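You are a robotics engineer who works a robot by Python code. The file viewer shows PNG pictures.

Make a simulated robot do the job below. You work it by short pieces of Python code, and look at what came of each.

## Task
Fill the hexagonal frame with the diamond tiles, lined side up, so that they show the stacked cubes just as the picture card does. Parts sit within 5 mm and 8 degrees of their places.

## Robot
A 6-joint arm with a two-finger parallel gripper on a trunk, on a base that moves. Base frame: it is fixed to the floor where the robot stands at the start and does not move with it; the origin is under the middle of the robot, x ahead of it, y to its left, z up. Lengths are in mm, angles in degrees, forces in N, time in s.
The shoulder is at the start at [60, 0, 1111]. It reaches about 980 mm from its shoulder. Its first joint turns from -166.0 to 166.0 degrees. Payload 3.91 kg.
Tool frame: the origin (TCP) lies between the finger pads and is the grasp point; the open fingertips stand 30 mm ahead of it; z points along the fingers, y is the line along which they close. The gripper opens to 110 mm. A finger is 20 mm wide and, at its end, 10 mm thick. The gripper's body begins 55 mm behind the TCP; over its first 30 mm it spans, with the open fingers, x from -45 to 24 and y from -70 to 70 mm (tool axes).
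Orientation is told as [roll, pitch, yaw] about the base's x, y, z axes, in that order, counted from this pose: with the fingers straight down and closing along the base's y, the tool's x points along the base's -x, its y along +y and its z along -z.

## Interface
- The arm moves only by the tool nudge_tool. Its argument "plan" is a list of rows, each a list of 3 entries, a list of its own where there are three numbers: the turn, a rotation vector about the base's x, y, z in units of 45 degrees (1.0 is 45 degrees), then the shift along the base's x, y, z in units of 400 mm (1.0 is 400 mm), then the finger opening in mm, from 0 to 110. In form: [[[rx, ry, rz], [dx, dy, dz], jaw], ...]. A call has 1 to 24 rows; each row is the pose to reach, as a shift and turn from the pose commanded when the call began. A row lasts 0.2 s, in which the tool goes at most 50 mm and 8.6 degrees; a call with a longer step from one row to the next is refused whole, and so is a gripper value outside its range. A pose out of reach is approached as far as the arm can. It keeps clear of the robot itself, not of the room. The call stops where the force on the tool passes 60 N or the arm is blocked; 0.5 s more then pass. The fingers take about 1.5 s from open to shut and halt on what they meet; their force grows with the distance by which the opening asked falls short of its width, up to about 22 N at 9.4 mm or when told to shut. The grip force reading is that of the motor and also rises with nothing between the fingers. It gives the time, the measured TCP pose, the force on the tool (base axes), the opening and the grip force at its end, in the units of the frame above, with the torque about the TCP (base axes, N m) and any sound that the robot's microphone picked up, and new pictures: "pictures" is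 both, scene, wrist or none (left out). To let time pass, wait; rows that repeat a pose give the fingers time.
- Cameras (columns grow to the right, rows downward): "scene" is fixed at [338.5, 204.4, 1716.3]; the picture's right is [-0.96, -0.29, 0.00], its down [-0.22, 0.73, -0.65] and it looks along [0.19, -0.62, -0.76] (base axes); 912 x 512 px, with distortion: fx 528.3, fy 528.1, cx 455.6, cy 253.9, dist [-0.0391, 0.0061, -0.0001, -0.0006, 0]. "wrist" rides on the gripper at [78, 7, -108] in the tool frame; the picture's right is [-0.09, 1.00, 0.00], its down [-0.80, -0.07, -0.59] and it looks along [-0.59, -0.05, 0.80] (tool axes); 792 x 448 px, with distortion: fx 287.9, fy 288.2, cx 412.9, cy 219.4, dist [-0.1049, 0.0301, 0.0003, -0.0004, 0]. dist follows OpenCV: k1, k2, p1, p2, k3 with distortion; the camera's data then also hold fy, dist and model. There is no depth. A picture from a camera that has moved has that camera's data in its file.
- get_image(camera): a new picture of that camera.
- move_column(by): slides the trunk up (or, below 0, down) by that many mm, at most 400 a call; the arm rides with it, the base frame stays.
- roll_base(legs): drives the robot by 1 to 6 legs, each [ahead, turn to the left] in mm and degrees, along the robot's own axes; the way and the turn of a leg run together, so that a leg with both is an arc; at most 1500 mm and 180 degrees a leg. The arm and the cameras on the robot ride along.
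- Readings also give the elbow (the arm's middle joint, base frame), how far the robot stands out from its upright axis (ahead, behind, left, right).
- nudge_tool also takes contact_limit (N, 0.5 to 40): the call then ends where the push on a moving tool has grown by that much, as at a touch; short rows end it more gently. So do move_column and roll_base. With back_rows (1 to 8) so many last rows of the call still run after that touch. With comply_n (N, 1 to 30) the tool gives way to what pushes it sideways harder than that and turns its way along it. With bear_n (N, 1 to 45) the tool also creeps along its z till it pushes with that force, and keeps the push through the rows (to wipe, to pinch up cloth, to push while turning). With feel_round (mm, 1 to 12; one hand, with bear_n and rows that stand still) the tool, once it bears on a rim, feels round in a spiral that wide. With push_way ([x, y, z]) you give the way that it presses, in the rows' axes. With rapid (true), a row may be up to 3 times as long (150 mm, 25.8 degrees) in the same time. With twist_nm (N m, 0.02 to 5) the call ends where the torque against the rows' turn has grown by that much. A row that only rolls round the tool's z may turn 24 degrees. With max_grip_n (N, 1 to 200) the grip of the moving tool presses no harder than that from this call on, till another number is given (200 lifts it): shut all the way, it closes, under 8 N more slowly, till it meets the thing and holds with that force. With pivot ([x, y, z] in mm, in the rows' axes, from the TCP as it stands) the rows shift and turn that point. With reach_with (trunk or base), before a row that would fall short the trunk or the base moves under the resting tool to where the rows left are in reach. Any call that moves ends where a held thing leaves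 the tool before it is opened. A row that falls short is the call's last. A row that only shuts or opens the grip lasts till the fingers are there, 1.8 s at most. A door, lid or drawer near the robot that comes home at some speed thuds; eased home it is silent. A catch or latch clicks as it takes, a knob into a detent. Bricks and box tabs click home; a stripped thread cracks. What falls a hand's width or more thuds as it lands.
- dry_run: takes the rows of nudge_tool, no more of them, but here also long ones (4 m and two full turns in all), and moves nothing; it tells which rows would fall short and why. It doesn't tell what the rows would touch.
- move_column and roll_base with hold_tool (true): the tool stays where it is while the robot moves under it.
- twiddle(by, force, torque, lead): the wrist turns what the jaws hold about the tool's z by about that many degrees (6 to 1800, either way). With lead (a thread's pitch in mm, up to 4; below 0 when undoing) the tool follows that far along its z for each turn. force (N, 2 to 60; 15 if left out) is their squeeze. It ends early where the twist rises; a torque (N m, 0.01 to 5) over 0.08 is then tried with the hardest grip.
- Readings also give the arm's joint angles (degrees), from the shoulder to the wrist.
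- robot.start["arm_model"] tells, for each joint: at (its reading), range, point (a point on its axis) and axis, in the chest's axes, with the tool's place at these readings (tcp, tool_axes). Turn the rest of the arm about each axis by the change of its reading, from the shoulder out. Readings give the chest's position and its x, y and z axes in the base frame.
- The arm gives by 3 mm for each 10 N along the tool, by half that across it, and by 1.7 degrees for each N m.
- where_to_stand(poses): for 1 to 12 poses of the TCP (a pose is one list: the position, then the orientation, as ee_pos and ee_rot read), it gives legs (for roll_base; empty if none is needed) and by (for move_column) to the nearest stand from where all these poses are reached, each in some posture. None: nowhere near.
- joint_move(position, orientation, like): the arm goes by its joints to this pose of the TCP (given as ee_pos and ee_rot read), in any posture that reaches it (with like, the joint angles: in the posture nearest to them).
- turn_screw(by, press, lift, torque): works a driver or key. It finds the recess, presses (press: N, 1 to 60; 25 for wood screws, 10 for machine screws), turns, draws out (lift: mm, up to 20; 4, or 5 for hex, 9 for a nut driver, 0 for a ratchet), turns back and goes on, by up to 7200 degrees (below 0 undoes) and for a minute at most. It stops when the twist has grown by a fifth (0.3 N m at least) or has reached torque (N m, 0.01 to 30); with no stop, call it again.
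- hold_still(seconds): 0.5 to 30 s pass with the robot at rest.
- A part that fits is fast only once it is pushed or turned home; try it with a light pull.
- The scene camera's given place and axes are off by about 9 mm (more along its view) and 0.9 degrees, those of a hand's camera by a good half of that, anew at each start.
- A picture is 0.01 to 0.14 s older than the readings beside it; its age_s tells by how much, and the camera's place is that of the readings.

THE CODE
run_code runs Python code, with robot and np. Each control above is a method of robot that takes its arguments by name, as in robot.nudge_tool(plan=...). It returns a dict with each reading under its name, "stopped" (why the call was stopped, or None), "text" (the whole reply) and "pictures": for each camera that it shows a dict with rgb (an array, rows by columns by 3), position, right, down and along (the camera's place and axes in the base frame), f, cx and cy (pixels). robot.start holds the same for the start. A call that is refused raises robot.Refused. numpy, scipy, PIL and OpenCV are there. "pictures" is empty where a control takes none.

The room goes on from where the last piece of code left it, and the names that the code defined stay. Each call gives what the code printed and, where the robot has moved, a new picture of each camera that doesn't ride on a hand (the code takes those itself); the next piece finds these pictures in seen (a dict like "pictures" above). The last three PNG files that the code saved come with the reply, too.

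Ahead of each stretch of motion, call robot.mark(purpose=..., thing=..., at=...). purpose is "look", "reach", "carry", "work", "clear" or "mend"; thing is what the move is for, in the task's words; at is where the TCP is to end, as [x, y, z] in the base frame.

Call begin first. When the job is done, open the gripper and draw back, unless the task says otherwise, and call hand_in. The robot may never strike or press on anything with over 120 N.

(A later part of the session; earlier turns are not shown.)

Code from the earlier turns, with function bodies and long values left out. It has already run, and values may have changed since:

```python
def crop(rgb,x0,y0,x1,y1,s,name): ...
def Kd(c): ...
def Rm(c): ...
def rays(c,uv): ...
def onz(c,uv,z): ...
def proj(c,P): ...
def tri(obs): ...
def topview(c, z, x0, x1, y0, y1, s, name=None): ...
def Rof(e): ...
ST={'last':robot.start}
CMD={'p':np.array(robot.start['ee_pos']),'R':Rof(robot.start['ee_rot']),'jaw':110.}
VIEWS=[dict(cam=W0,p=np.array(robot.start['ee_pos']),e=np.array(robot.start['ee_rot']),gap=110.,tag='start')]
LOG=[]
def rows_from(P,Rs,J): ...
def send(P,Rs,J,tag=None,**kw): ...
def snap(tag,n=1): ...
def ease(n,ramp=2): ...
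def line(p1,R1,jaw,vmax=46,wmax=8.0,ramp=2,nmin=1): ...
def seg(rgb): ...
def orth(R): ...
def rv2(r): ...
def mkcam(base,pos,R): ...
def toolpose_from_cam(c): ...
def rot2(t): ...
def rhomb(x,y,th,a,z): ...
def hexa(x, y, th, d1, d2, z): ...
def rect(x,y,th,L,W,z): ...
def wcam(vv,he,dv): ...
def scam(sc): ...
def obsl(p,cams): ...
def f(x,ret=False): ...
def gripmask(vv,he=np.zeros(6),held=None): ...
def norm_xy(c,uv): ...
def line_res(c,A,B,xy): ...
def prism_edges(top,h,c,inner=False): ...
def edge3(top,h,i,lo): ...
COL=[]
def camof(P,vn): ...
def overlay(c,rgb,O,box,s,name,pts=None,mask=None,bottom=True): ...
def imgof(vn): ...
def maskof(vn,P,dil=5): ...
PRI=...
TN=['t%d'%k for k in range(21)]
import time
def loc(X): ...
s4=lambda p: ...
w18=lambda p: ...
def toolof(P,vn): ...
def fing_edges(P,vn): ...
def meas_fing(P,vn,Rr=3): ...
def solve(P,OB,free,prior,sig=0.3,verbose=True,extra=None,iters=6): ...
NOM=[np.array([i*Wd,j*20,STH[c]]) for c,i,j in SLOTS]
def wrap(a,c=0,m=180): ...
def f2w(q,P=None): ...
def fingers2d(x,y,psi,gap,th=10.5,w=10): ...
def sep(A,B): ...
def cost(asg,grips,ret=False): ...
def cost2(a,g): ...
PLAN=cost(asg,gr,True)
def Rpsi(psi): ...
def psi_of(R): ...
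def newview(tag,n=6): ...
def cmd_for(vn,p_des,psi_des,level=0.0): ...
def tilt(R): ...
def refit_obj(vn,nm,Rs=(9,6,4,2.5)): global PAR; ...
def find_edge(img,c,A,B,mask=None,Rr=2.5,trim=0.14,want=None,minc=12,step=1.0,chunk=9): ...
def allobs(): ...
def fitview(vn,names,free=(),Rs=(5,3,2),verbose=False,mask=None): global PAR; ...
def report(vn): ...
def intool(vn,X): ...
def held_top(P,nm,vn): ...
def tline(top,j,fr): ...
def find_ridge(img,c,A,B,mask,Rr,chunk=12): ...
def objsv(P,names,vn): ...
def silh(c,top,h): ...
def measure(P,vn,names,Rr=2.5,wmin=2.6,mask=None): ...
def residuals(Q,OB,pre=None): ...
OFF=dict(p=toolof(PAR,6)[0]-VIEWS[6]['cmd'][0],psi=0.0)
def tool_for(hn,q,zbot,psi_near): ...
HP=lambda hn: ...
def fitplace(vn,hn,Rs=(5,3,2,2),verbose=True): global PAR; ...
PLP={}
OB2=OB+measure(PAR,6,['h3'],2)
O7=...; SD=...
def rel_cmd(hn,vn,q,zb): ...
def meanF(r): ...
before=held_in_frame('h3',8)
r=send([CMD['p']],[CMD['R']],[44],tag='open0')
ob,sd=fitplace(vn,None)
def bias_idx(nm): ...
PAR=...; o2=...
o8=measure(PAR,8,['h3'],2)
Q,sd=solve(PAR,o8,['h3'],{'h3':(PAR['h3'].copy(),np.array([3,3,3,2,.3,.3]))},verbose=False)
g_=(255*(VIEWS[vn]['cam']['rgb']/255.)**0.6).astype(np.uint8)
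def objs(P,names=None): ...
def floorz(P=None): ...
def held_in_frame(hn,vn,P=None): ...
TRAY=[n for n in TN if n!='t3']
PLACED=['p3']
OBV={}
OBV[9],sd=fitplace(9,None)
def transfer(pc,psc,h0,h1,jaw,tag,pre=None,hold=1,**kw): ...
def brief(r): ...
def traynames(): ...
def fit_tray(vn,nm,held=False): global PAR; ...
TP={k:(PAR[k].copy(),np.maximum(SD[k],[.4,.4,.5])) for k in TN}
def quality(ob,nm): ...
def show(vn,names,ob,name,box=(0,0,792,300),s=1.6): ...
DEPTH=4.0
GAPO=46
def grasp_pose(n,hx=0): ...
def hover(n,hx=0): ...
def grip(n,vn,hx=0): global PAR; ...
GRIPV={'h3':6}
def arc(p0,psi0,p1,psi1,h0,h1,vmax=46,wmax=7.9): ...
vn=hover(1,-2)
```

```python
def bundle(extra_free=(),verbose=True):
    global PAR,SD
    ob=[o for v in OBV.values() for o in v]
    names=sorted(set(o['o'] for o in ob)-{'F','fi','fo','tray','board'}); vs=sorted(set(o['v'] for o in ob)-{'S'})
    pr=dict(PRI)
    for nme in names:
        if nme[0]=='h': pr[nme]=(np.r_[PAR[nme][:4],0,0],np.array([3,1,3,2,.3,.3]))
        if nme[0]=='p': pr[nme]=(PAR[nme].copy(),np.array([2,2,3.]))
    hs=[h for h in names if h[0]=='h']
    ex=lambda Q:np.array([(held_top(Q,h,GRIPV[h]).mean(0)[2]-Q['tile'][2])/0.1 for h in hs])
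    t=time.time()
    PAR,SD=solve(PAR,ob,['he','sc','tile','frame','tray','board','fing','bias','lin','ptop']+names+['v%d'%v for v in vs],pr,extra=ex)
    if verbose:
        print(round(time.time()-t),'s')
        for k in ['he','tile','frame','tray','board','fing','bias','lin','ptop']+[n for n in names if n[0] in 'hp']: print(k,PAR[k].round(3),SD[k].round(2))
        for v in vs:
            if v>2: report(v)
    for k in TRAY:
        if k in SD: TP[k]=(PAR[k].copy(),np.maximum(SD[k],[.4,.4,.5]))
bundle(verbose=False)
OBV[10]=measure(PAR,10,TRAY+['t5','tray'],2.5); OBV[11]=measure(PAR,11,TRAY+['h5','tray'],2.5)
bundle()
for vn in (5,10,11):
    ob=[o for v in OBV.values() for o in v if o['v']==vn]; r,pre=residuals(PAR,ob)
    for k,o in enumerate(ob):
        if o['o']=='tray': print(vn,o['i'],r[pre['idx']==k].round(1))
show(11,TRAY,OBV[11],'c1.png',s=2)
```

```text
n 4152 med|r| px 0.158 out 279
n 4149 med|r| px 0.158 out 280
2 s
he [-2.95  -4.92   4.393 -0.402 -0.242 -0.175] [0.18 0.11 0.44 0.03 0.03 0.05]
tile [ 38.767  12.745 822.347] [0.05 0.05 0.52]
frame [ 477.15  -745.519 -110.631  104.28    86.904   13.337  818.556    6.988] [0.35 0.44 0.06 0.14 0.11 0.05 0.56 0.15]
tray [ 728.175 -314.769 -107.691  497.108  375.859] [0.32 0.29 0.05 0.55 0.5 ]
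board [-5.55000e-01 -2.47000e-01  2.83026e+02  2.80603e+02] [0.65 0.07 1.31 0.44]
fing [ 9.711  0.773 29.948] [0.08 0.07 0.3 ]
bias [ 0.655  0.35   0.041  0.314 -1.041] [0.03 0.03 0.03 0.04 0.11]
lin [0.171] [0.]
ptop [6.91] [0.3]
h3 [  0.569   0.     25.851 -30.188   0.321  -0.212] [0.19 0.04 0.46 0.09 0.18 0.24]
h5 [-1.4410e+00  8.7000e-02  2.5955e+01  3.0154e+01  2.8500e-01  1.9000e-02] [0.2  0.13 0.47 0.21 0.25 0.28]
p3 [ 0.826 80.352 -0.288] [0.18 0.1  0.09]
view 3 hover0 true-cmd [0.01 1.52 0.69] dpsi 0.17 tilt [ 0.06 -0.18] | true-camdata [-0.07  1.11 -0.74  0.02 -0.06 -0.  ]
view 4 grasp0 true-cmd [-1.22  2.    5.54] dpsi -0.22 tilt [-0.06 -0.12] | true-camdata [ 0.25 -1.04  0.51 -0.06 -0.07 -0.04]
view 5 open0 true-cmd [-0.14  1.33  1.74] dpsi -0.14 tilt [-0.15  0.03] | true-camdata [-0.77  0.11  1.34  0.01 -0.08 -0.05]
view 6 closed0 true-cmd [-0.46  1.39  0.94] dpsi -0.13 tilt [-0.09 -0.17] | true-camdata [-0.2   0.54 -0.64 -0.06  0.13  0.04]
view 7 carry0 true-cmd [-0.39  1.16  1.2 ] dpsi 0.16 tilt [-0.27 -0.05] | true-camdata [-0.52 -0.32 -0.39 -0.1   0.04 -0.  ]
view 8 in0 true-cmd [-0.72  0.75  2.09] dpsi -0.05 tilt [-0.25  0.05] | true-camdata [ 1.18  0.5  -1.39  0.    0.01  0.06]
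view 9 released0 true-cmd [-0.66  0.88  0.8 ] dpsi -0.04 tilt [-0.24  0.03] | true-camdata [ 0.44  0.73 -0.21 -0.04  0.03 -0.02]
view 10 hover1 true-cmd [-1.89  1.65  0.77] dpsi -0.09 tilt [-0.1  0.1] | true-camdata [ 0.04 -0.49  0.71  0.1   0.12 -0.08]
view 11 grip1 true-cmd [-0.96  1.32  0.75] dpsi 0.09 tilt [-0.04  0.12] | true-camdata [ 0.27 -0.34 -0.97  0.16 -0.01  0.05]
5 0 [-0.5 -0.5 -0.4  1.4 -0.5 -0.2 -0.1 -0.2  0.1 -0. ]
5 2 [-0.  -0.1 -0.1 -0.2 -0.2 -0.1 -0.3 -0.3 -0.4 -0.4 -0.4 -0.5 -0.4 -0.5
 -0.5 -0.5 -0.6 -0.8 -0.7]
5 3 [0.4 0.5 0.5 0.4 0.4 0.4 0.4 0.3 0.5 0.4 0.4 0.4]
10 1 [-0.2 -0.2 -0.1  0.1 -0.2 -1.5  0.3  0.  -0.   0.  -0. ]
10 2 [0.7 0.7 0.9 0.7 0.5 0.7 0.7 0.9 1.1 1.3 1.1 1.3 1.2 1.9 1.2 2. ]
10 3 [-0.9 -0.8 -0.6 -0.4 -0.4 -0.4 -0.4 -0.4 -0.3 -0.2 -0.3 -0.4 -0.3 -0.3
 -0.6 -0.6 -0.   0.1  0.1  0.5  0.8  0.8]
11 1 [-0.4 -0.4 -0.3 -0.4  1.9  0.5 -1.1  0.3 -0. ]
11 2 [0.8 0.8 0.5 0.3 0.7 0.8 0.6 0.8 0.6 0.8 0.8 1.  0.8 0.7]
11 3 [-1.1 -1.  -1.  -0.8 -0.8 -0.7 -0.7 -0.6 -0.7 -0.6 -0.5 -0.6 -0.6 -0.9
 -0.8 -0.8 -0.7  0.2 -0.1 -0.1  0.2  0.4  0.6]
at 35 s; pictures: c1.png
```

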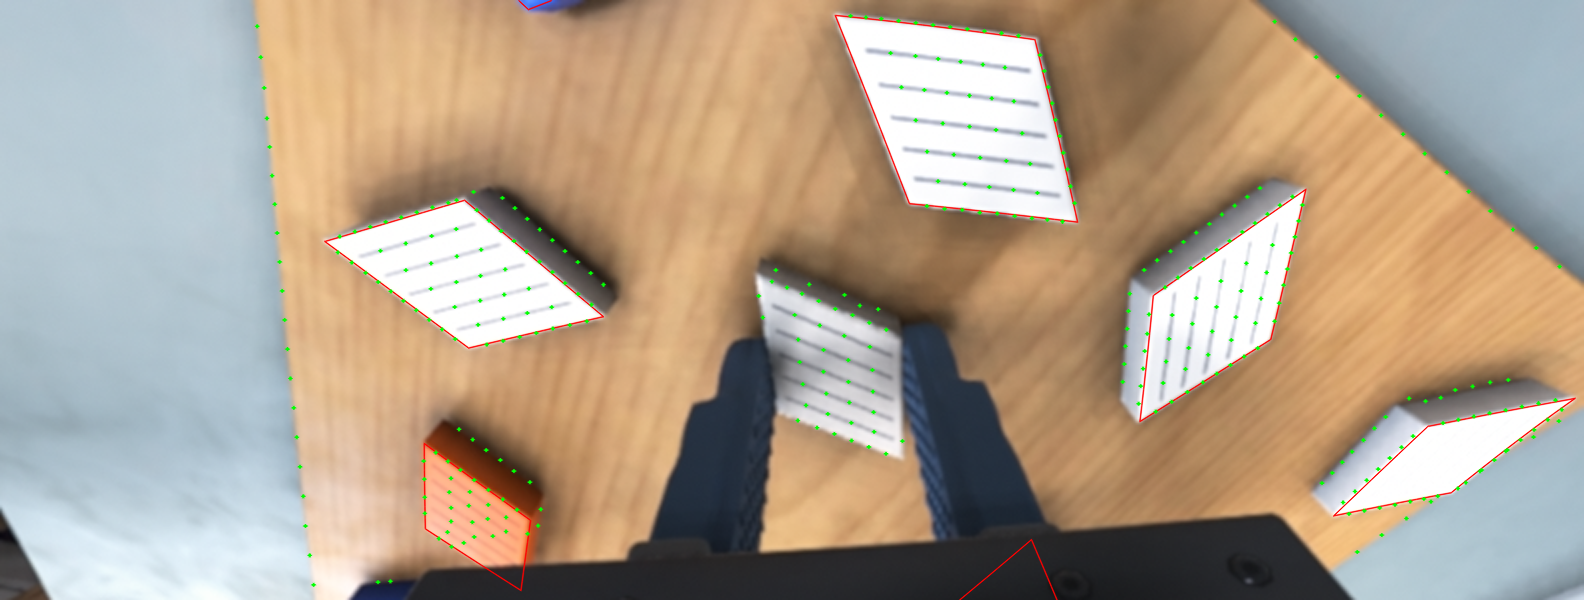

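```python
PAR['tray']=np.r_[PAR['tray'][:5],13.5]; PRI['tray']=(PAR['tray'].copy(),np.array([5,5,1,5,5,3.]))
def objs(P,names=None):
    O={}; a,h,z=P['tile']; x,y,th,d1,d2,rw,zf,hf=P['frame']
    for nm in (names or TRAY+PLACED+['fi','fo','tray','board']):
        if nm=='fi': O[nm]=(hexa(x,y,th,d1,d2,zf),hf,True)
        elif nm=='fo': O[nm]=(hexa(x,y,th,d1+rw,d2+rw,zf),hf,False)
        elif nm=='tray': O[nm]=(rect(*P['tray'][:5],z-P['tray'][5]),3.,False)
        elif nm=='board':
            b=P['board']; cxy=np.array([x,y])+rot2(th)@b[:2]; O[nm]=(rect(*cxy,th,b[2],b[3],zf-hf),5.,False)
        elif nm[0]=='t': O[nm]=(rhomb(*P[nm],a,z),h,False)
        elif nm[0]=='p':
            q=P[nm]; cxy=np.array([x,y])+rot2(th)@q[:2]; O[nm]=(rhomb(*cxy,th+q[2],a,zf+P['ptop'][0]),h,False)
    return O
PRI['bias']=(0,np.array([.3,.3,.3,.3,.05]))
bundle(verbose=False)
OBV[10]=measure(PAR,10,TRAY+['t5','tray'],3); OBV[11]=measure(PAR,11,TRAY+['h5','tray'],3)
bundle()
for vn in (5,10,11):
    ob=[o for v in OBV.values() for o in v if o['v']==vn]; r,pre=residuals(PAR,ob)
    for k,o in enumerate(ob):
        if o['o']=='tray': print(vn,o['i'],r[pre['idx']==k].round(1))
crop((255*(VIEWS[11]['cam']['rgb']/255.)**0.7).astype(np.uint8),530,50,792,290,5,'c1.png')
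crop((255*(VIEWS[5]['cam']['rgb']/255.)**0.7).astype(np.uint8),0,70,260,290,5,'c2.png')
```

```text
n 4149 med|r| px 0.132 out 196
n 4126 med|r| px 0.129 out 207
2 s
he [-2.828 -4.968  4.497 -0.413 -0.306 -0.191] [0.18 0.11 0.44 0.03 0.03 0.05]
tile [ 38.93   12.201 822.246] [0.05 0.05 0.52]
frame [ 477.134 -745.633 -110.647  104.301   86.898   13.327  818.668    6.904] [0.35 0.44 0.06 0.14 0.11 0.05 0.56 0.14]
tray [ 729.357 -315.513 -107.714  498.991  378.577   14.161] [0.32 0.28 0.05 0.54 0.5  0.07]
board [ 7.90000e-02 -2.19000e-01  2.79221e+02  2.79147e+02] [0.64 0.07 1.24 0.4 ]
fing [ 9.698  0.769 29.95 ] [0.08 0.07 0.3 ]
bias [ 0.529  0.238 -0.074  0.324 -0.008] [0.03 0.03 0.04 0.04 0.05]
lin [0.17] [0.]
ptop [6.958] [0.3]
h3 [ 5.6700e-01 -2.0000e-03  2.5824e+01 -3.0158e+01  2.9100e-01 -2.0200e-01] [0.19 0.04 0.46 0.09 0.18 0.24]
h5 [-1.5630e+00  4.5000e-02  2.6174e+01  3.0120e+01  2.4100e-01 -1.1000e-02] [0.21 0.12 0.47 0.2  0.24 0.28]
p3 [ 0.725 80.317 -0.236] [0.18 0.1  0.09]
view 3 hover0 true-cmd [0.07 1.48 0.62] dpsi 0.15 tilt [ 0.06 -0.15] | true-camdata [-0.01  1.07 -0.81  0.02 -0.03 -0.02]
view 4 grasp0 true-cmd [-1.13  1.95  5.44] dpsi -0.24 tilt [-0.06 -0.07] | true-camdata [ 0.34 -1.09  0.41 -0.06 -0.02 -0.06]
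view 5 open0 true-cmd [-0.04  1.27  1.61] dpsi -0.16 tilt [-0.14  0.1 ] | true-camdata [-0.67  0.05  1.21  0.01 -0.01 -0.06]
view 6 closed0 true-cmd [-0.36  1.33  0.81] dpsi -0.15 tilt [-0.09 -0.1 ] | true-camdata [-0.1   0.48 -0.77 -0.05  0.2   0.02]
view 7 carry0 true-cmd [-0.42  1.15  1.38] dpsi 0.16 tilt [-0.24 -0.05] | true-camdata [-0.55 -0.33 -0.21 -0.07  0.04  0.  ]
view 8 in0 true-cmd [-0.74  0.73  2.25] dpsi -0.05 tilt [-0.22  0.06] | true-camdata [ 1.16  0.48 -1.23  0.03  0.02  0.06]
view 9 released0 true-cmd [-0.68  0.87  0.97] dpsi -0.03 tilt [-0.21  0.04] | true-camdata [ 0.42  0.72 -0.04 -0.01  0.04 -0.02]
view 10 hover1 true-cmd [-1.93  1.73  0.87] dpsi -0.04 tilt [-0.21 -0.04] | true-camdata [-0.01 -0.4   0.81 -0.02 -0.01 -0.03]
view 11 grip1 true-cmd [-0.95  1.37  0.87] dpsi 0.15 tilt [-0.16  0.  ] | true-camdata [ 0.28 -0.3  -0.85  0.04 -0.13  0.11]
5 0 [ 0.1  0.1  0.1  1.8 -0.1  0.1  0.2  0.   0.3  0.1]
5 2 [-0.   0.  -0.  -0.  -0.   0.1 -0.1 -0.  -0.   0.   0.   0.   0.1  0.1
  0.1  0.1  0.  -0.1  0. ]
5 3 [ 0.1  0.1  0.1  0.1  0.   0.1 -0.  -0.1  0.1 -0.  -0.  -0. ]
10 1 [-0.1 -0.1 -0.1  0.1 -0.2 -1.6  0.3  0.  -0.1 -0.1 -0.1]
10 2 [ 0.3  0.3  0.4  0.2 -0.1  0.  -0.   0.   0.2  0.3 -0.   0.   0.   0.6
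  0.   0.3]
10 3 [-0.3 -0.2  0.   0.1  0.  -0.  -0.1 -0.1 -0.1  0.  -0.2 -0.3 -0.2 -0.3
 -0.7 -0.7  0.1 -0.1 -0.1  0.2  0.5  0.4]
11 1 [-0.1 -0.   0.   0.2  2.2  1.7  0.3 -1.2 -2.6  0.1]
11 2 [ 0.6  0.4 -0.1 -0.2  0.   0.1  0.  -0.  -0.3 -0.3 -0.2 -0.  -0.4 -0.6]
11 3 [ 0.1  0.1  0.1  0.3  0.2  0.3  0.2  0.2  0.1  0.1  0.1 -0.  -0.1 -0.3
 -0.4 -0.4 -0.3  0.6  0.1  0.   0.3  0.4  0.6]
at 35 s; pictures: c1.png, c2.png
```

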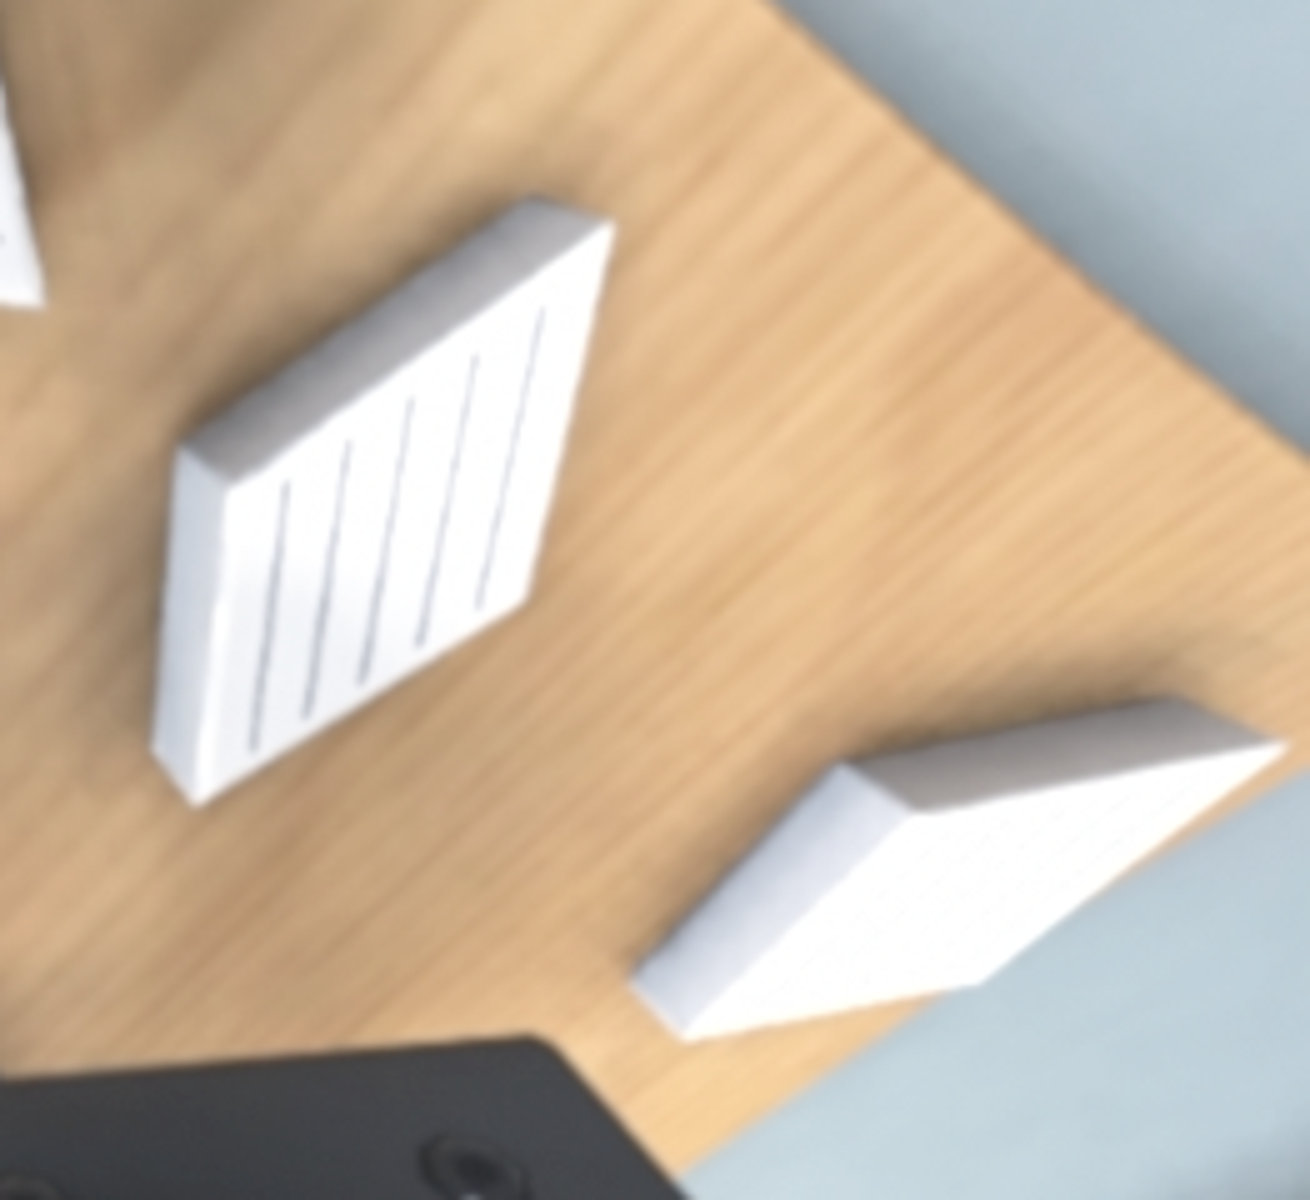

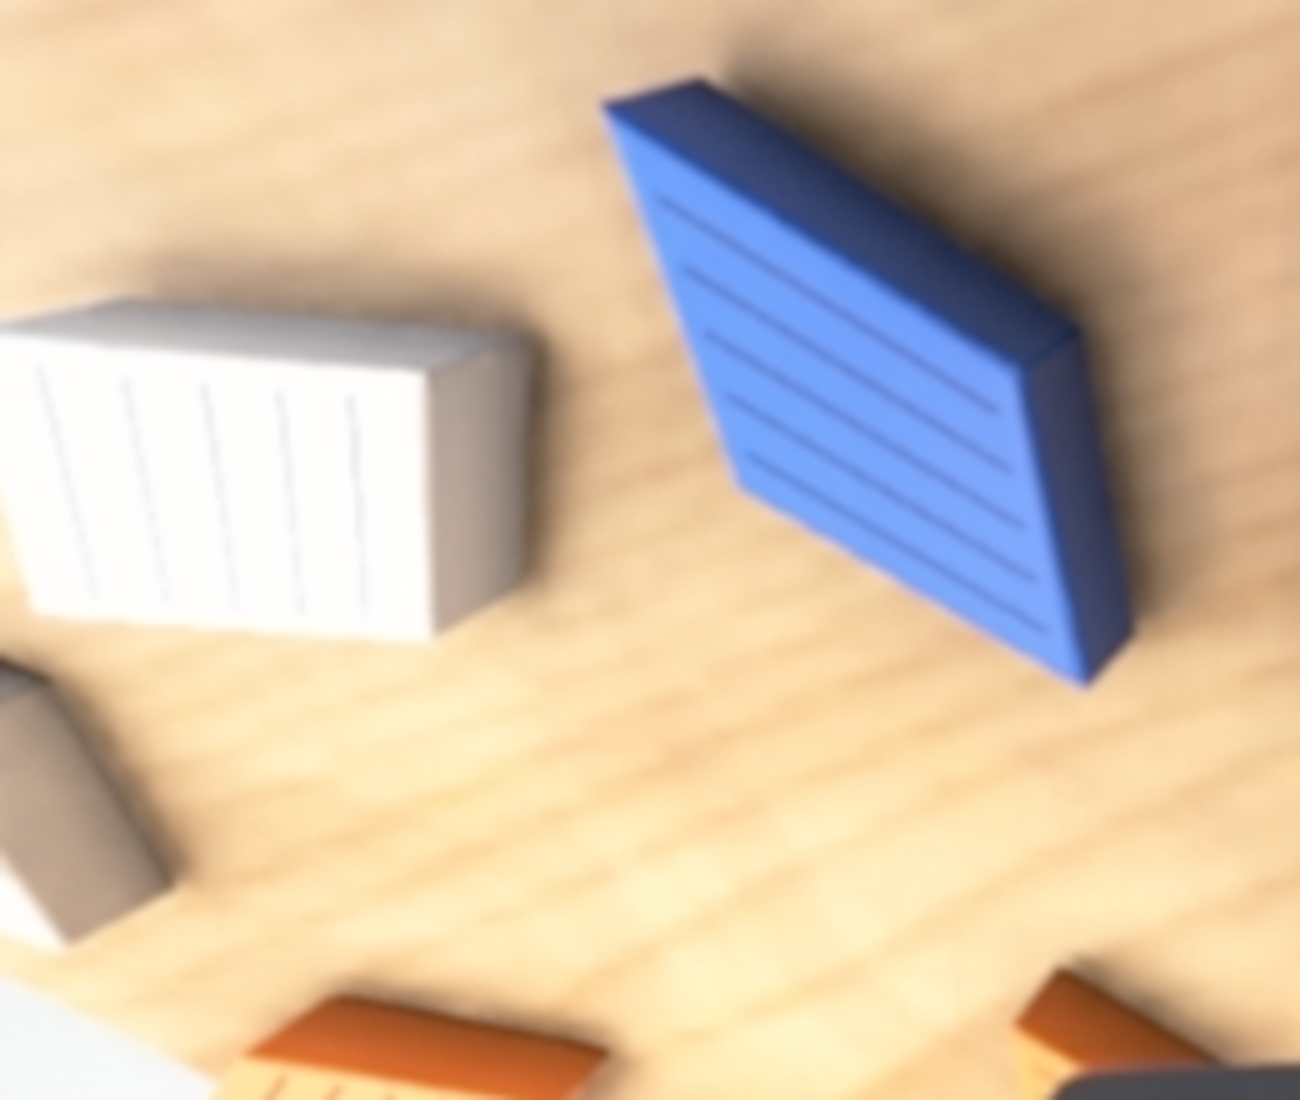

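```python
AT=39.1
def gaps(q,frame=True):
    A=rhomb(*q[:3],AT,0)[:,:2]; g={}
    for p in PLACED:
        if np.linalg.norm(PAR[p][:2]-q[:2])<75: g[p]=sep(A,rhomb(*PAR[p],AT,0)[:,:2])
    if frame:
        for a in range(0,360,60):
            nv=rot2(a)[:,0]; g['w%d'%a]=PAR['frame'][3 if a%180==0 else 4]-(A@nv).max()
    return g
def gtxt(q): return {k:round(float(v),2) for k,v in gaps(q).items() if v<2.5}
BACK=np.array([0.5,1.1]); GDES=0.55
def target(n):
    nom=NOM[n]; b=BACK*(1 if n<20 else 0)
    def f(x):
        g=np.array(list(gaps(np.r_[x,nom[2]]).values()))
        return np.r_[(x-nom[:2]-b),6*np.maximum(0,GDES-g).sum()]
    best=min(((np.sum((d-b)**2)+40*np.sum(np.maximum(0,GDES-np.array(list(gaps(nom+[*d,0]).values())))**2),tuple(d)) for d in np.mgrid[-2:2.01:.2,-2:2.01:.2].reshape(2,-1).T))[1]
    best=min(((np.sum((d-b)**2)+40*np.sum(np.maximum(0,GDES-np.array(list(gaps(nom+[*d,0]).values())))**2),tuple(d)) for d in np.mgrid[-.2:.21:.05,-.2:.21:.05].reshape(2,-1).T+best))[1]
    return nom+[*best,0]
def roomy(q,frame,cap):
    D=np.mgrid[-2.4:2.41:.2,-2.4:2.41:.2].reshape(2,-1).T
    sc=[min(min(list(gaps(q+[*d,0],frame).values())+[9]),cap)-0.08*np.linalg.norm(d) for d in D]
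    return q+[*D[int(np.argmax(sc))],0]
def tool_for(hn,q,zbot,psi_near):
    h=PAR[hn]; w_=f2w(q); psi=wrap(w_[2]-h[3],psi_near)
    return np.array([w_[0],w_[1],PAR['frame'][6]+PAR['ptop'][0]+zbot])-Rpsi(psi)@h[:3],psi
def finger_clear(hn,q):
    h=PAR[hn]; ps=q[2]-h[3]; c=q[:2]+rot2(ps)@[h[0],-h[1]]
    return min([sep(F,rhomb(*PAR[p],AT,0)[:,:2]) for F in fingers2d(c[0],c[1],ps,34,17) for p in PLACED]+[99])
OFFP=np.array([-0.6,0.9,1.0]); NAME={'w':'white','o':'orange','b':'blue'}
def fitplace(vn,hn,Rs=(4,3,2,2),verbose=True,init=True):
    global PAR
    key='v%d'%vn; names=['fi','fo','board']+list(PLACED)+([hn] if hn else []); hp=HP(hn) if hn else None
    if init: PAR[key]=np.r_[VIEWS[vn]['cmd'][0]+OFFP-VIEWS[vn]['tp'][0],0,0,0]
    pri=(PAR[key].copy(),np.array([1,1,1,.15,.15,.2]))
    for j,Rr in enumerate(Rs):
        ob=measure(PAR,vn,names,Rr)
        if j==0: ob=[o for o in ob if o['o']!=hn and o['lo']!=2]
        seen=sorted(set(o['o'] for o in ob if o['o'] in PLACED)) if j>1 else []
        pr={key:pri,hn:hp}; pr.update({p:PLP[p] for p in seen})
        PAR,sd=solve(PAR,ob,[key]+([hn] if (hn and j>0) else [])+seen,pr,verbose=verbose and j==len(Rs)-1,iters=4)
    for p in seen:
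        d=PAR[p]-PLP[p][0]
        if np.abs(d[:2]).max()>0.35 or abs(d[2])>0.6: print('   moved?',p,d.round(2),sd[p].round(2))
        PLP[p]=(PAR[p].copy(),np.clip(sd[p]*2,[.15,.15,.25],[.5,.5,.8]))
    OBV[vn]=ob; return ob,sd
def carry(n):
    k,g,pk,pl=PLAN[n]; hn='h%d'%k; q=target(n); qa=roomy(q,False,2.0)
    robot.mark(purpose='carry',thing=NAME[COL[k]]+' diamond tile',at=tool_for(hn,q,0,pl)[0].round(1).tolist())
    pt,pst=tool_for(hn,qa,18,pl)
    r=transfer(pt-OFFP,pst,60,40,0,'carry%d'%n,pre=[(5,0)]); assert r['stopped'] is None and 32<r['finger_gap']<35
    vn=newview('carry%d'%n,3); h0=PAR[hn].copy(); ob,sd=fitplace(vn,hn); report(vn)
    print('slip',(PAR[hn]-h0).round(2),quality(ob,hn),'held at',held_in_frame(hn,vn).round(2),'sd',sd['v%d'%vn].round(2))
    show(vn,PLACED+[hn,'fi'],ob,'c1.png')
    assert quality(ob,hn)[0]>=22 and np.abs(PAR[hn]-h0)[:3].max()<0.8
    return vn
def lower(n,vn):
    k,g,pk,pl=PLAN[n]; hn='h%d'%k; q=target(n); qa=roomy(q,False,1.8); qb=roomy(q,True,1.4)
    free=min(finger_clear(hn,q),finger_clear(hn,qb))>1.3; zr=-0.1 if free else 30-PAR[hn][2]+1.0
    print('target',q.round(2),gtxt(q),'via',(qa-q)[:2].round(1),(qb-q)[:2].round(1),'release at',round(zr,1))
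    wp=[(qa,14),(qa,10),(qb,7.5)]+([(qb,3.5),(q,1.2),(q,zr)] if free else [(qb,zr+.5),(q,zr)])+[(q,zr)]*2
    C=[rel_cmd(hn,vn,a,z) for a,z in wp]
    r=send([c[0] for c in C],[Rpsi(c[1]) for c in C],[0]*len(C),tag='lower%d'%n,contact_limit=4)
    v2=newview('lower%d'%n,3); ob,sd=fitplace(v2,hn); report(v2); cur=held_in_frame(hn,v2)
    print('F uvz',meanF(r),'held at',cur.round(2),'err',np.r_[cur[:2]-q[:2],wrap(cur[2]-q[2]),cur[3]-zr].round(2),gtxt(cur))
    show(v2,PLACED+[hn,'fi'],ob,'c2.png',(250,60,590,280),3)
    ST.update(q=q,zr=zr,free=free); return v2,r,cur
vn=carry(1); v2,r,cur=lower(1,vn)
```

```text
t 39.0 carry1 F [0.9, 0.5, -0.3] gap 33.5 gf 9.0 stop None | err [ 1.6  1.6 -0.2] trunk 74.0
n 203 med|r| px 0.12 out 0
   moved? p3 [-1.08  0.53  0.18] [0.13 0.08 0.32]
view 12 carry1 true-cmd [0.21 1.99 0.22] dpsi -0.19 tilt [ 0.17 -0.15] | true-camdata [-2.06  0.36 -0.89  0.18  0.04 -0.04]
slip [-0.1   0.01 -0.09 -0.39 -0.28 -0.04] (33, 0.19, 4) held at [34.1  59.36 -0.58 17.31] sd [0.06 0.06 0.07 0.03 0.04 0.02]
target [34.64 60.2   0.  ] {'p3': 1.33, 'w60': 0.51} via [ 0.4 -0.4] [-0.4 -0.8] release at 4.9
t 40.6 lower1 F [0.08, 0.04, -0.22] gap 33.5 gf 8.3 stop None | err [-0.4  0.1 -0.8] trunk 74.0
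n 203 med|r| px 0.146 out 0
view 13 lower1 true-cmd [-1.45  0.29  0.42] dpsi -0.32 tilt [ 0.13 -0.17] | true-camdata [-1.65 -0.17  0.35  0.08  0.04 -0.13]
F uvz [-0.07  0.06 -0.22] held at [36.92 59.24 -0.15  5.22] err [ 2.28 -0.96 -0.15  0.3 ] {'w60': 0.18}
at 41 s; pictures: scene, c1.png, c2.png
```

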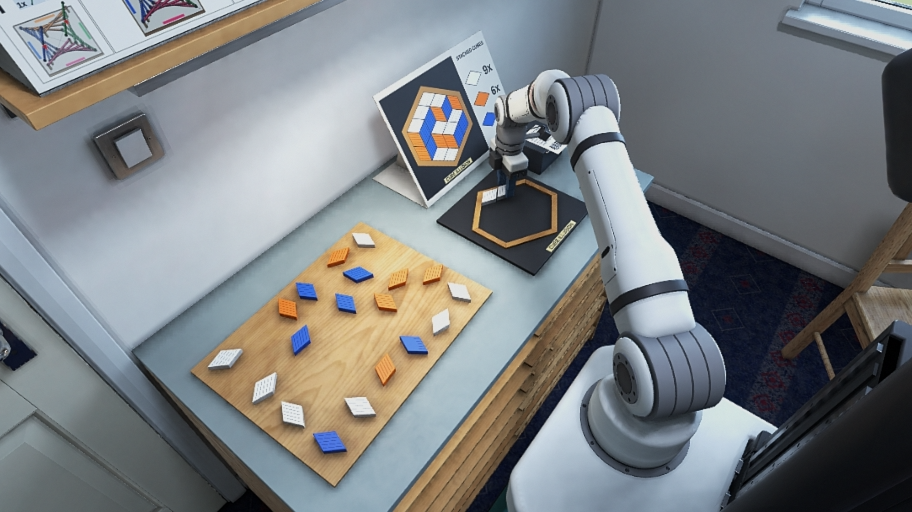

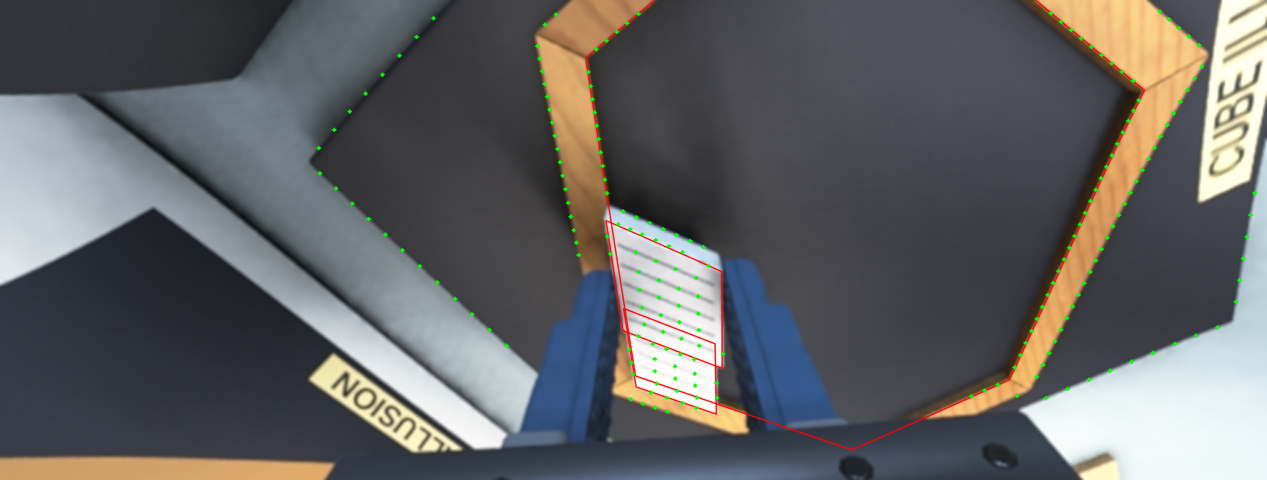

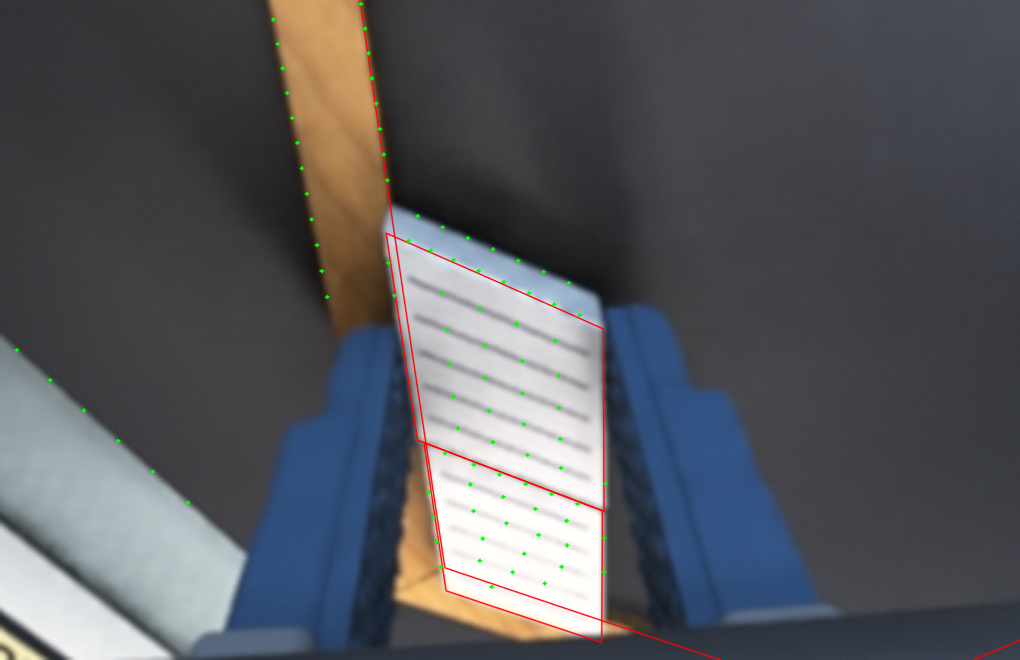

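```python
bundle()
print(held_in_frame('h5',12).round(2),held_in_frame('h5',13).round(2),held_in_frame('h3',8).round(2))
for L in LOG: print(L['tag'],L['time_s'],L['joint angles'],L['chest position'],np.round(np.array(L['ee_pos'])-L['cmd']['p'],1))
for v in range(3,len(VIEWS)): print(v,VIEWS[v]['tag'],VIEWS[v]['cam']['age_s'],(VIEWS[v]['tp'][0]-VIEWS[v]['cmd'][0]).round(1))
for vn in (8,9,12,13):
    ob=OBV[vn]; r,pre=residuals(PAR,ob)
    print(vn,'; '.join(f"{o['o']}.{o['i']}.{o['lo']} {r[pre['idx']==k].mean():.2f}" for k,o in enumerate(ob)))
```

```text
n 4532 med|r| px 0.128 out 203
3 s
he [-2.751 -5.072  4.401 -0.442 -0.312 -0.224] [0.17 0.1  0.43 0.03 0.03 0.04]
tile [ 38.854  12.187 822.717] [0.05 0.05 0.49]
frame [ 477.705 -745.798 -110.596  104.482   87.103   13.266  818.515    6.846] [0.29 0.3  0.05 0.1  0.08 0.04 0.49 0.1 ]
tray [ 729.199 -315.251 -107.679  498.085  377.847   14.162] [0.31 0.27 0.04 0.47 0.45 0.07]
board [-2.80000e-02 -1.13000e-01  2.79432e+02  2.79486e+02] [0.11 0.06 0.36 0.3 ]
fing [ 9.701  0.794 29.953] [0.08 0.07 0.3 ]
bias [ 0.527  0.237 -0.072  0.394  0.004] [0.03 0.03 0.03 0.03 0.05]
lin [0.17] [0.]
ptop [8.127] [0.1]
h3 [ 7.8400e-01  7.0000e-03  2.5447e+01 -3.0132e+01  2.8700e-01 -2.0100e-01] [0.17 0.04 0.44 0.09 0.18 0.24]
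h5 [-1.38   0.03  25.721 29.86  -0.179 -0.249] [0.17 0.07 0.44 0.13 0.2  0.24]
p3 [ 0.181 80.173 -0.195] [0.06 0.08 0.08]
view 3 hover0 true-cmd [0.11 1.57 0.67] dpsi 0.16 tilt [ 0.04 -0.13] | true-camdata [ 0.03  1.16 -0.76 -0.01 -0.01 -0.02]
view 4 grasp0 true-cmd [-1.06  1.98  5.53] dpsi -0.23 tilt [-0.09 -0.05] | true-camdata [ 0.41 -1.06  0.5  -0.08  0.   -0.06]
view 5 open0 true-cmd [0.04 1.26 1.71] dpsi -0.16 tilt [-0.17  0.12] | true-camdata [-0.58  0.04  1.31 -0.02  0.01 -0.06]
view 6 closed0 true-cmd [-0.27  1.32  0.91] dpsi -0.15 tilt [-0.12 -0.08] | true-camdata [-0.01  0.47 -0.67 -0.08  0.22  0.02]
view 7 carry0 true-cmd [0.25 1.11 1.49] dpsi 0.17 tilt [-0.22 -0.06] | true-camdata [ 0.12 -0.38 -0.11 -0.06  0.03  0.02]
view 8 in0 true-cmd [-0.05  0.71  2.36] dpsi -0.02 tilt [-0.21  0.04] | true-camdata [ 1.85  0.46 -1.12  0.04  0.01  0.09]
view 9 released0 true-cmd [0.01 0.86 1.08] dpsi -0.01 tilt [-0.21  0.03] | true-camdata [ 1.11  0.7   0.07 -0.01  0.02  0.  ]
view 10 hover1 true-cmd [-2.14  1.55  0.93] dpsi -0.03 tilt [-0.22 -0.01] | true-camdata [-0.21 -0.59  0.86 -0.02  0.01 -0.03]
view 11 grip1 true-cmd [-1.17  1.18  0.95] dpsi 0.15 tilt [-0.17  0.03] | true-camdata [ 0.07 -0.48 -0.77  0.04 -0.11  0.11]
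view 12 carry1 true-cmd [0.91 1.84 0.22] dpsi -0.13 tilt [ 0.13 -0.14] | true-camdata [-1.36  0.2  -0.89  0.13  0.04  0.02]
view 13 lower1 true-cmd [-0.75  0.09  0.31] dpsi -0.25 tilt [ 0.12 -0.15] | true-camdata [-0.95 -0.37  0.24  0.07  0.06 -0.07]
[34.37 59.33 -0.44 16.66] [3.713e+01 5.922e+01 2.000e-02 4.350e+00] [ 0.2  80.17 -0.2  -0.17]
front 3.1 [13.0, 14.7, 0.0, 122.3, -0.1, 43.1, -12.9] [-0.3, -0.7, 1110.7] [ 1.7  1.1 -2.4]
hover0 12.7 [-14.4, 42.5, 0.0, 106.7, 0.3, 30.5, 27.3] [130.4, -180.6, 1110.5] [ 0.9  2.3 -0.2]
grasp0 17.4 [-17.3, 43.8, 0.0, 110.4, 0.0, 25.8, 25.5] [129.7, -180.4, 1111.1] [0.  2.6 4. ]
regrasp0 19.5 [-19.1, 43.4, 0.0, 112.7, -0.1, 24.0, 25.9] [130.5, -180.7, 1109.9] [2.2 0.6 0. ]
close0 20.9 [-19.0, 43.2, 0.0, 113.1, 0.2, 23.3, 25.5] [130.4, -180.7, 1109.9] [1.9 0.4 0.3]
carry0 25.7 [36.6, 60.8, 0.0, 68.6, 0.0, 50.4, 22.7] [130.7, -180.9, 1109.9] [-0.1  1.6 -0.2]
in0 27.2 [36.6, 62.1, 0.0, 67.8, -0.1, 49.9, 23.2] [130.3, -180.6, 1109.9] [1.3 0.6 1.1]
open0 28.0 [36.6, 62.2, 0.0, 67.7, -0.1, 49.9, 23.2] [130.5, -180.9, 1109.9] [ 0.2  2.8 -0.8]
hover1 32.1 [-24.0, 45.8, 0.0, 102.2, -0.3, 31.9, 79.9] [130.6, -180.6, 1109.9] [-1.2  1.8  0.6]
grip1 34.5 [-23.9, 47.9, 0.0, 101.0, -0.3, 31.0, 79.7] [130.5, -180.7, 1109.9] [ 0.6 -0.1  0.7]
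carry1 39.0 [40.1, 61.2, 0.0, 66.5, 0.2, 52.3, -100.1] [130.5, -180.7, 1109.9] [ 1.6  1.6 -0.2]
lower1 40.6 [40.3, 62.6, 0.0, 65.7, 0.2, 51.7, -100.8] [130.5, -180.8, 1109.9] [-0.4  0.1 -0.8]
3 hover0 0.12 [0.1 0.4 1.4]
4 grasp0 0.124 [-1.5  3.   5. ]
5 open0 0.117 [0.6 1.2 0.4]
6 closed0 0.112 [-0.3  0.9  1.6]
7 carry0 0.112 [0.1 1.5 1.6]
8 in0 0.123 [-1.9  0.2  3.5]
9 released0 0.12 [-1.1  0.2  1. ]
10 hover1 0.106 [-1.9  2.1  0.1]
11 grip1 0.117 [-1.2  1.7  1.7]
12 carry1 0.115 [2.3 1.6 1.1]
13 lower1 0.109 [0.2 0.5 0.1]
8 fi.0.0 0.17; fi.2.0 -0.07; fi.5.0 0.04; fo.0.0 -0.10; fo.1.0 -0.03; fo.2.0 0.11; fo.5.0 -0.06; board.0.0 0.15; board.1.0 0.02; board.3.0 0.16; h3.0.0 0.01; h3.1.0 -0.31; h3.2.0 -0.12; h3.2.1 -0.31; h3.3.0 0.28; h3.0.2 0.15; h3.1.2 -0.01; h3.2.2 -0.05; h3.3.2 -0.02; h3.4.2 0.00; p3.0.0 -0.18; p3.1.0 -0.39; p3.2.0 -0.02; p3.2.1 -0.23; p3.3.0 0.28; p3.0.2 0.09; p3.1.2 -0.05; p3.2.2 -0.07; p3.3.2 -0.03; p3.4.2 -0.00
9 fi.0.0 0.17; fi.1.0 0.08; fi.2.0 -0.17; fi.5.0 0.06; fo.0.0 -0.13; fo.1.0 -0.04; fo.2.0 0.10; fo.5.0 -0.06; board.0.0 0.09; board.1.0 0.07; board.3.0 0.12; p3.0.0 -0.22; p3.1.0 -0.39; p3.2.0 -0.07; p3.3.0 -0.09; p3.0.2 0.14; p3.1.2 0.01; p3.2.2 0.00; p3.3.2 0.05; p3.4.2 0.07
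12 fi.0.0 0.06; fi.1.0 0.05; fi.3.0 0.03; fi.4.0 -0.13; fi.5.0 0.15; fo.0.0 -0.40; fo.1.0 -0.04; fo.2.0 0.08; fo.3.0 0.03; fo.4.0 0.09; fo.5.0 -0.03; board.0.0 -0.08; board.1.0 0.04; board.2.0 -0.00; board.3.0 -0.49; p3.0.0 0.04; p3.1.0 -0.25; p3.2.0 -0.17; p3.0.2 0.10; p3.1.2 0.09; p3.2.2 0.10; h5.0.0 0.14; h5.1.0 0.37; h5.1.1 0.67; h5.2.0 -0.07; h5.3.0 0.25; h5.0.2 -0.25; h5.1.2 -0.17; h5.2.2 -0.12; h5.3.2 -0.04; h5.4.2 0.03
13 fi.0.0 0.05; fi.1.0 0.01; fi.4.0 -0.17; fi.5.0 0.20; fo.0.0 -0.26; fo.1.0 -0.05; fo.4.0 0.07; fo.5.0 -0.05; board.0.0 -0.02; board.1.0 -0.00; board.2.0 0.01; p3.0.0 0.04; p3.2.0 -0.24; p3.0.2 0.06; p3.1.2 0.09; p3.2.2 0.08; p3.3.2 0.08; p3.4.2 0.04; h5.0.0 -0.03; h5.1.0 0.32; h5.1.1 0.64; h5.2.0 -0.05; h5.3.0 0.50; h5.0.2 -0.25; h5.1.2 -0.18; h5.2.2 -0.13; h5.3.2 -0.04; h5.4.2 0.03
at 41 s; pictures: none, as the robot has not moved
```

```python
# colour fringes: edge position per channel against radius
res=[]
for vn in (5,7,9,10,12,13):
    c=camof(PAR,vn); img=imgof(vn); mk=maskof(vn,PAR)
    for o in [o for v in OBV.values() for o in v if o['v']==vn and o['lo']==0 and (o['o'] in('board',) or (o['o'][0]=='t' and o['o']!='tray' and COL[int(o['o'][1:])]=='w' and o['wd']>5))]:
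        top,h,_=objs(PAR,[o['o']])[o['o']]; A,B=edge3(top,h,o['i'],0); E=[]
        for ch in range(3):
            im=np.repeat(img[...,ch:ch+1],3,2); E.append(find_edge(np.ascontiguousarray(im),c,A,B,mk,Rr=2,minc=20,chunk=16))
        if any(e is None for e in E) or len(set(len(e) for e in E))>1: continue
        d=E[0][-1,:2]-E[0][0,:2]
        if np.linalg.norm(d)<5: continue
        d/=np.linalg.norm(d); nr=np.array([d[1],-d[0]])
        for i in range(len(E[0])): res.append([(E[1][i,:2]-[396,224])@nr,(E[0][i,:2]-E[1][i,:2])@nr,(E[2][i,:2]-E[1][i,:2])@nr])
res=np.array(res); print(len(res),'R-G per px',np.polyfit(res[:,0],res[:,1],1),'B-G',np.polyfit(res[:,0],res[:,2],1))
# lens terms
_res0=residuals
def residuals(Q,OB,pre=None):
    if pre is None:
        pre=_res0(Q,OB)[1]; pre['xy0']=pre['xy'].copy(); pre['isw']=np.array([o['v']!='S' for o in OB])[pre['idx']]
    s,k1,k2,asp,p1,p2=Q['lens']/1000; xy=pre['xy0']; r2=(xy**2).sum(1,keepdims=True)
    pre['xy']=xy+pre['isw'][:,None]*(xy*(s+k1*r2+k2*r2*r2)+xy*[asp,-asp]+xy*(xy@[p1,p2])[:,None])
    return _res0(Q,OB,pre)
PAR['lens']=np.zeros(6); PRI['lens']=(0,np.array([5,5,2,2,3,3.]))
def bundle(extra_free=(),verbose=True,commit=True):
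    global PAR,SD
    ob=[o for v in OBV.values() for o in v]
    names=sorted(set(o['o'] for o in ob)-{'F','fi','fo','tray','board'}); vs=sorted(set(o['v'] for o in ob)-{'S'})
    pr=dict(PRI)
    for nme in names:
        if nme[0]=='h': pr[nme]=(np.r_[PAR[nme][:4],0,0],np.array([3,1,3,2,.3,.3]))
        if nme[0]=='p': pr[nme]=(PAR[nme].copy(),np.array([2,2,3.]))
    hs=[h for h in names if h[0]=='h']
    ex=lambda Q:np.array([(held_top(Q,h,GRIPV[h]).mean(0)[2]-Q['tile'][2])/0.1 for h in hs])
    Q,sd=solve(PAR,ob,['he','sc','tile','frame','tray','board','fing','bias','lin','ptop']+list(extra_free)+names+['v%d'%v for v in vs],pr,extra=ex)
    if verbose:
        for k in ['he','tile','frame','tray','board','fing','bias','lin','ptop']+list(extra_free)+[n for n in names if n[0] in 'hp']: print(k,np.round(Q[k],3).tolist(),sd[k].round(2))
    if commit:
        PAR,SD=Q,sd
        for k in TRAY:
            if k in SD: TP[k]=(PAR[k].copy(),np.maximum(SD[k],[.4,.4,.5]))
    return Q
Q=bundle(['lens'],commit=False)
for vn in (9,12,13):
    ob=OBV[vn]; r,pre=residuals(Q,ob)
    print(vn,'; '.join(f"{o['o']}.{o['i']}.{o['lo']} {r[pre['idx']==k].mean():.2f}" for k,o in enumerate(ob)))
```

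```text
153 R-G per px [-4.59512285e-05 -1.16584157e-02] B-G [-1.89093076e-05 -8.52490068e-03]
n 4532 med|r| px 0.128 out 200
he [-3.208, -5.367, 4.102, -0.534, -0.11, -0.3] [0.3  0.11 0.5  0.03 0.09 0.05]
tile [38.844, 12.231, 822.65] [0.05 0.06 0.49]
frame [477.585, -745.757, -110.589, 104.566, 87.16, 13.245, 818.419, 6.915] [0.29 0.31 0.05 0.1  0.08 0.04 0.5  0.1 ]
tray [729.097, -315.083, -107.643, 498.088, 377.993, 14.232] [0.31 0.27 0.05 0.48 0.47 0.08]
board [0.065, -0.137, 279.643, 279.713] [0.11 0.06 0.38 0.31]
fing [9.748, 0.785, 29.951] [0.08 0.07 0.3 ]
bias [0.535, 0.242, -0.064, 0.416, -0.002] [0.03 0.03 0.03 0.03 0.05]
lin [0.17] [0.]
ptop [8.068] [0.11]
lens [1.482, 0.86, -0.306, -1.236, -2.268, 3.66] [1.9  0.44 0.14 0.57 0.43 1.96]
h3 [0.834, 0.023, 25.402, -30.062, 0.329, -0.176] [0.17 0.04 0.44 0.09 0.18 0.24]
h5 [-1.35, 0.044, 25.719, 29.914, -0.176, -0.23] [0.17 0.07 0.44 0.13 0.2  0.24]
p3 [0.141, 80.246, -0.162] [0.06 0.08 0.08]
9 fi.0.0 0.11; fi.1.0 0.11; fi.2.0 -0.19; fi.5.0 0.06; fo.0.0 -0.19; fo.1.0 -0.01; fo.2.0 0.10; fo.5.0 -0.05; board.0.0 0.03; board.1.0 0.04; board.3.0 0.25; p3.0.0 -0.12; p3.1.0 -0.37; p3.2.0 -0.10; p3.3.0 -0.08; p3.0.2 0.17; p3.1.2 0.03; p3.2.2 0.02; p3.3.2 0.05; p3.4.2 0.06
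12 fi.0.0 0.11; fi.1.0 0.05; fi.3.0 -0.01; fi.4.0 -0.09; fi.5.0 0.13; fo.0.0 -0.25; fo.1.0 -0.02; fo.2.0 -0.03; fo.3.0 -0.04; fo.4.0 0.10; fo.5.0 -0.12; board.0.0 -0.01; board.1.0 0.07; board.2.0 0.02; board.3.0 -0.59; p3.0.0 -0.06; p3.1.0 -0.27; p3.2.0 -0.01; p3.0.2 0.08; p3.1.2 0.07; p3.2.2 0.07; h5.0.0 0.15; h5.1.0 0.36; h5.1.1 0.75; h5.2.0 -0.06; h5.3.0 0.24; h5.0.2 -0.25; h5.1.2 -0.17; h5.2.2 -0.12; h5.3.2 -0.04; h5.4.2 0.03
13 fi.0.0 0.07; fi.1.0 0.01; fi.4.0 -0.14; fi.5.0 0.18; fo.0.0 -0.14; fo.1.0 -0.02; fo.4.0 0.08; fo.5.0 -0.15; board.0.0 0.01; board.1.0 0.03; board.2.0 -0.01; p3.0.0 -0.09; p3.2.0 -0.06; p3.0.2 0.03; p3.1.2 0.06; p3.2.2 0.04; p3.3.2 0.04; p3.4.2 0.00; h5.0.0 -0.02; h5.1.0 0.31; h5.1.1 0.74; h5.2.0 -0.05; h5.3.0 0.49; h5.0.2 -0.25; h5.1.2 -0.18; h5.2.2 -0.13; h5.3.2 -0.04; h5.4.2 0.03
at 41 s; pictures: none, as the robot has not moved
```

```python
for vn in (11,12,13):
    o2=measure(PAR,vn,['h5'],2); Q,sd=solve(PAR,o2,['h5'],{'h5':(PAR['h5'].copy(),np.array([3,3,3,2,3,3]))},verbose=False); print(vn,Q['h5'].round(2),sd['h5'].round(2),held_in_frame('h5',vn,Q).round(2))
PLP['p3']=(PAR['p3'].copy(),np.array([.2,.2,.3])); OFFP=np.array([-0.3,0.5,0.7]); OFF['p']=np.array([-0.5,1.3,0.9])
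q=target(1); print(q,gtxt(q),finger_clear('h5',q))
def adjust(n,vn,q,zr,via=None):
    hn='h%d'%PLAN[n][0]
    wp=(via or [])+[(q,zr)]*3; C=[rel_cmd(hn,vn,a,z) for a,z in wp]
    r=send([c[0] for c in C],[Rpsi(c[1]) for c in C],[0]*len(C),tag='adjust%d'%n,contact_limit=4)
    v2=newview('adjust%d'%n,3); ob,sd=fitplace(v2,hn); report(v2); cur=held_in_frame(hn,v2)
    print('F uvz',meanF(r),'held at',cur.round(2),'err',np.r_[cur[:2]-q[:2],wrap(cur[2]-q[2]),cur[3]-zr].round(2),gtxt(cur))
    show(v2,PLACED+[hn,'fi'],ob,'c2.png',(250,60,590,280),3)
    return v2,r,cur
cur=held_in_frame('h5',13)
if finger_clear('h5',q)>1.3: v2,r,cur=adjust(1,13,q,0,via=[(q+[.8,-.6,0],2.2),(q,1)])
else: v2,r,cur=adjust(1,13,q,5.2,via=[(q+[.8,-.5,0],5.2)])
```

```text
11 [-8.700e-01 -1.000e-02  2.504e+01  2.928e+01  1.810e+00 -8.900e-01] [0.59 0.13 1.11 0.4  1.12 0.58] [-624.1    35.12   63.44   -3.2 ]
12 [-0.27  0.22 23.57 29.18  1.41 -0.61] [0.58 0.13 1.08 0.4  1.18 0.65] [35.24 58.6  -1.11 18.8 ]
13 [-0.44  0.18 23.91 29.23  1.27 -1.15] [0.57 0.13 1.07 0.39 1.18 0.6 ] [37.88 58.62 -0.61  6.16]
[34.84101615 60.3         0.        ] {'p3': 0.58, 'w60': 0.53} 0.2280670699539386
t 41.6 adjust1 F [0.04, 0.39, -0.47] gap 33.5 gf 8.4 stop None | err [-0.7 -0.1  0.1] trunk 74.0
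n 197 med|r| px 0.103 out 3
view 14 adjust1 true-cmd [-0.58  0.16  0.58] dpsi -0.24 tilt [ 0.09 -0.17] | true-camdata [-0.33 -0.76 -0.96  0.08  0.07 -0.07]
F uvz [-0.38 -0.1  -0.47] held at [34.74 60.43 -0.07  5.51] err [-0.1   0.13 -0.07  0.31] {'p3': 0.53, 'w60': 0.45}
at 42 s; pictures: scene, c2.png
```

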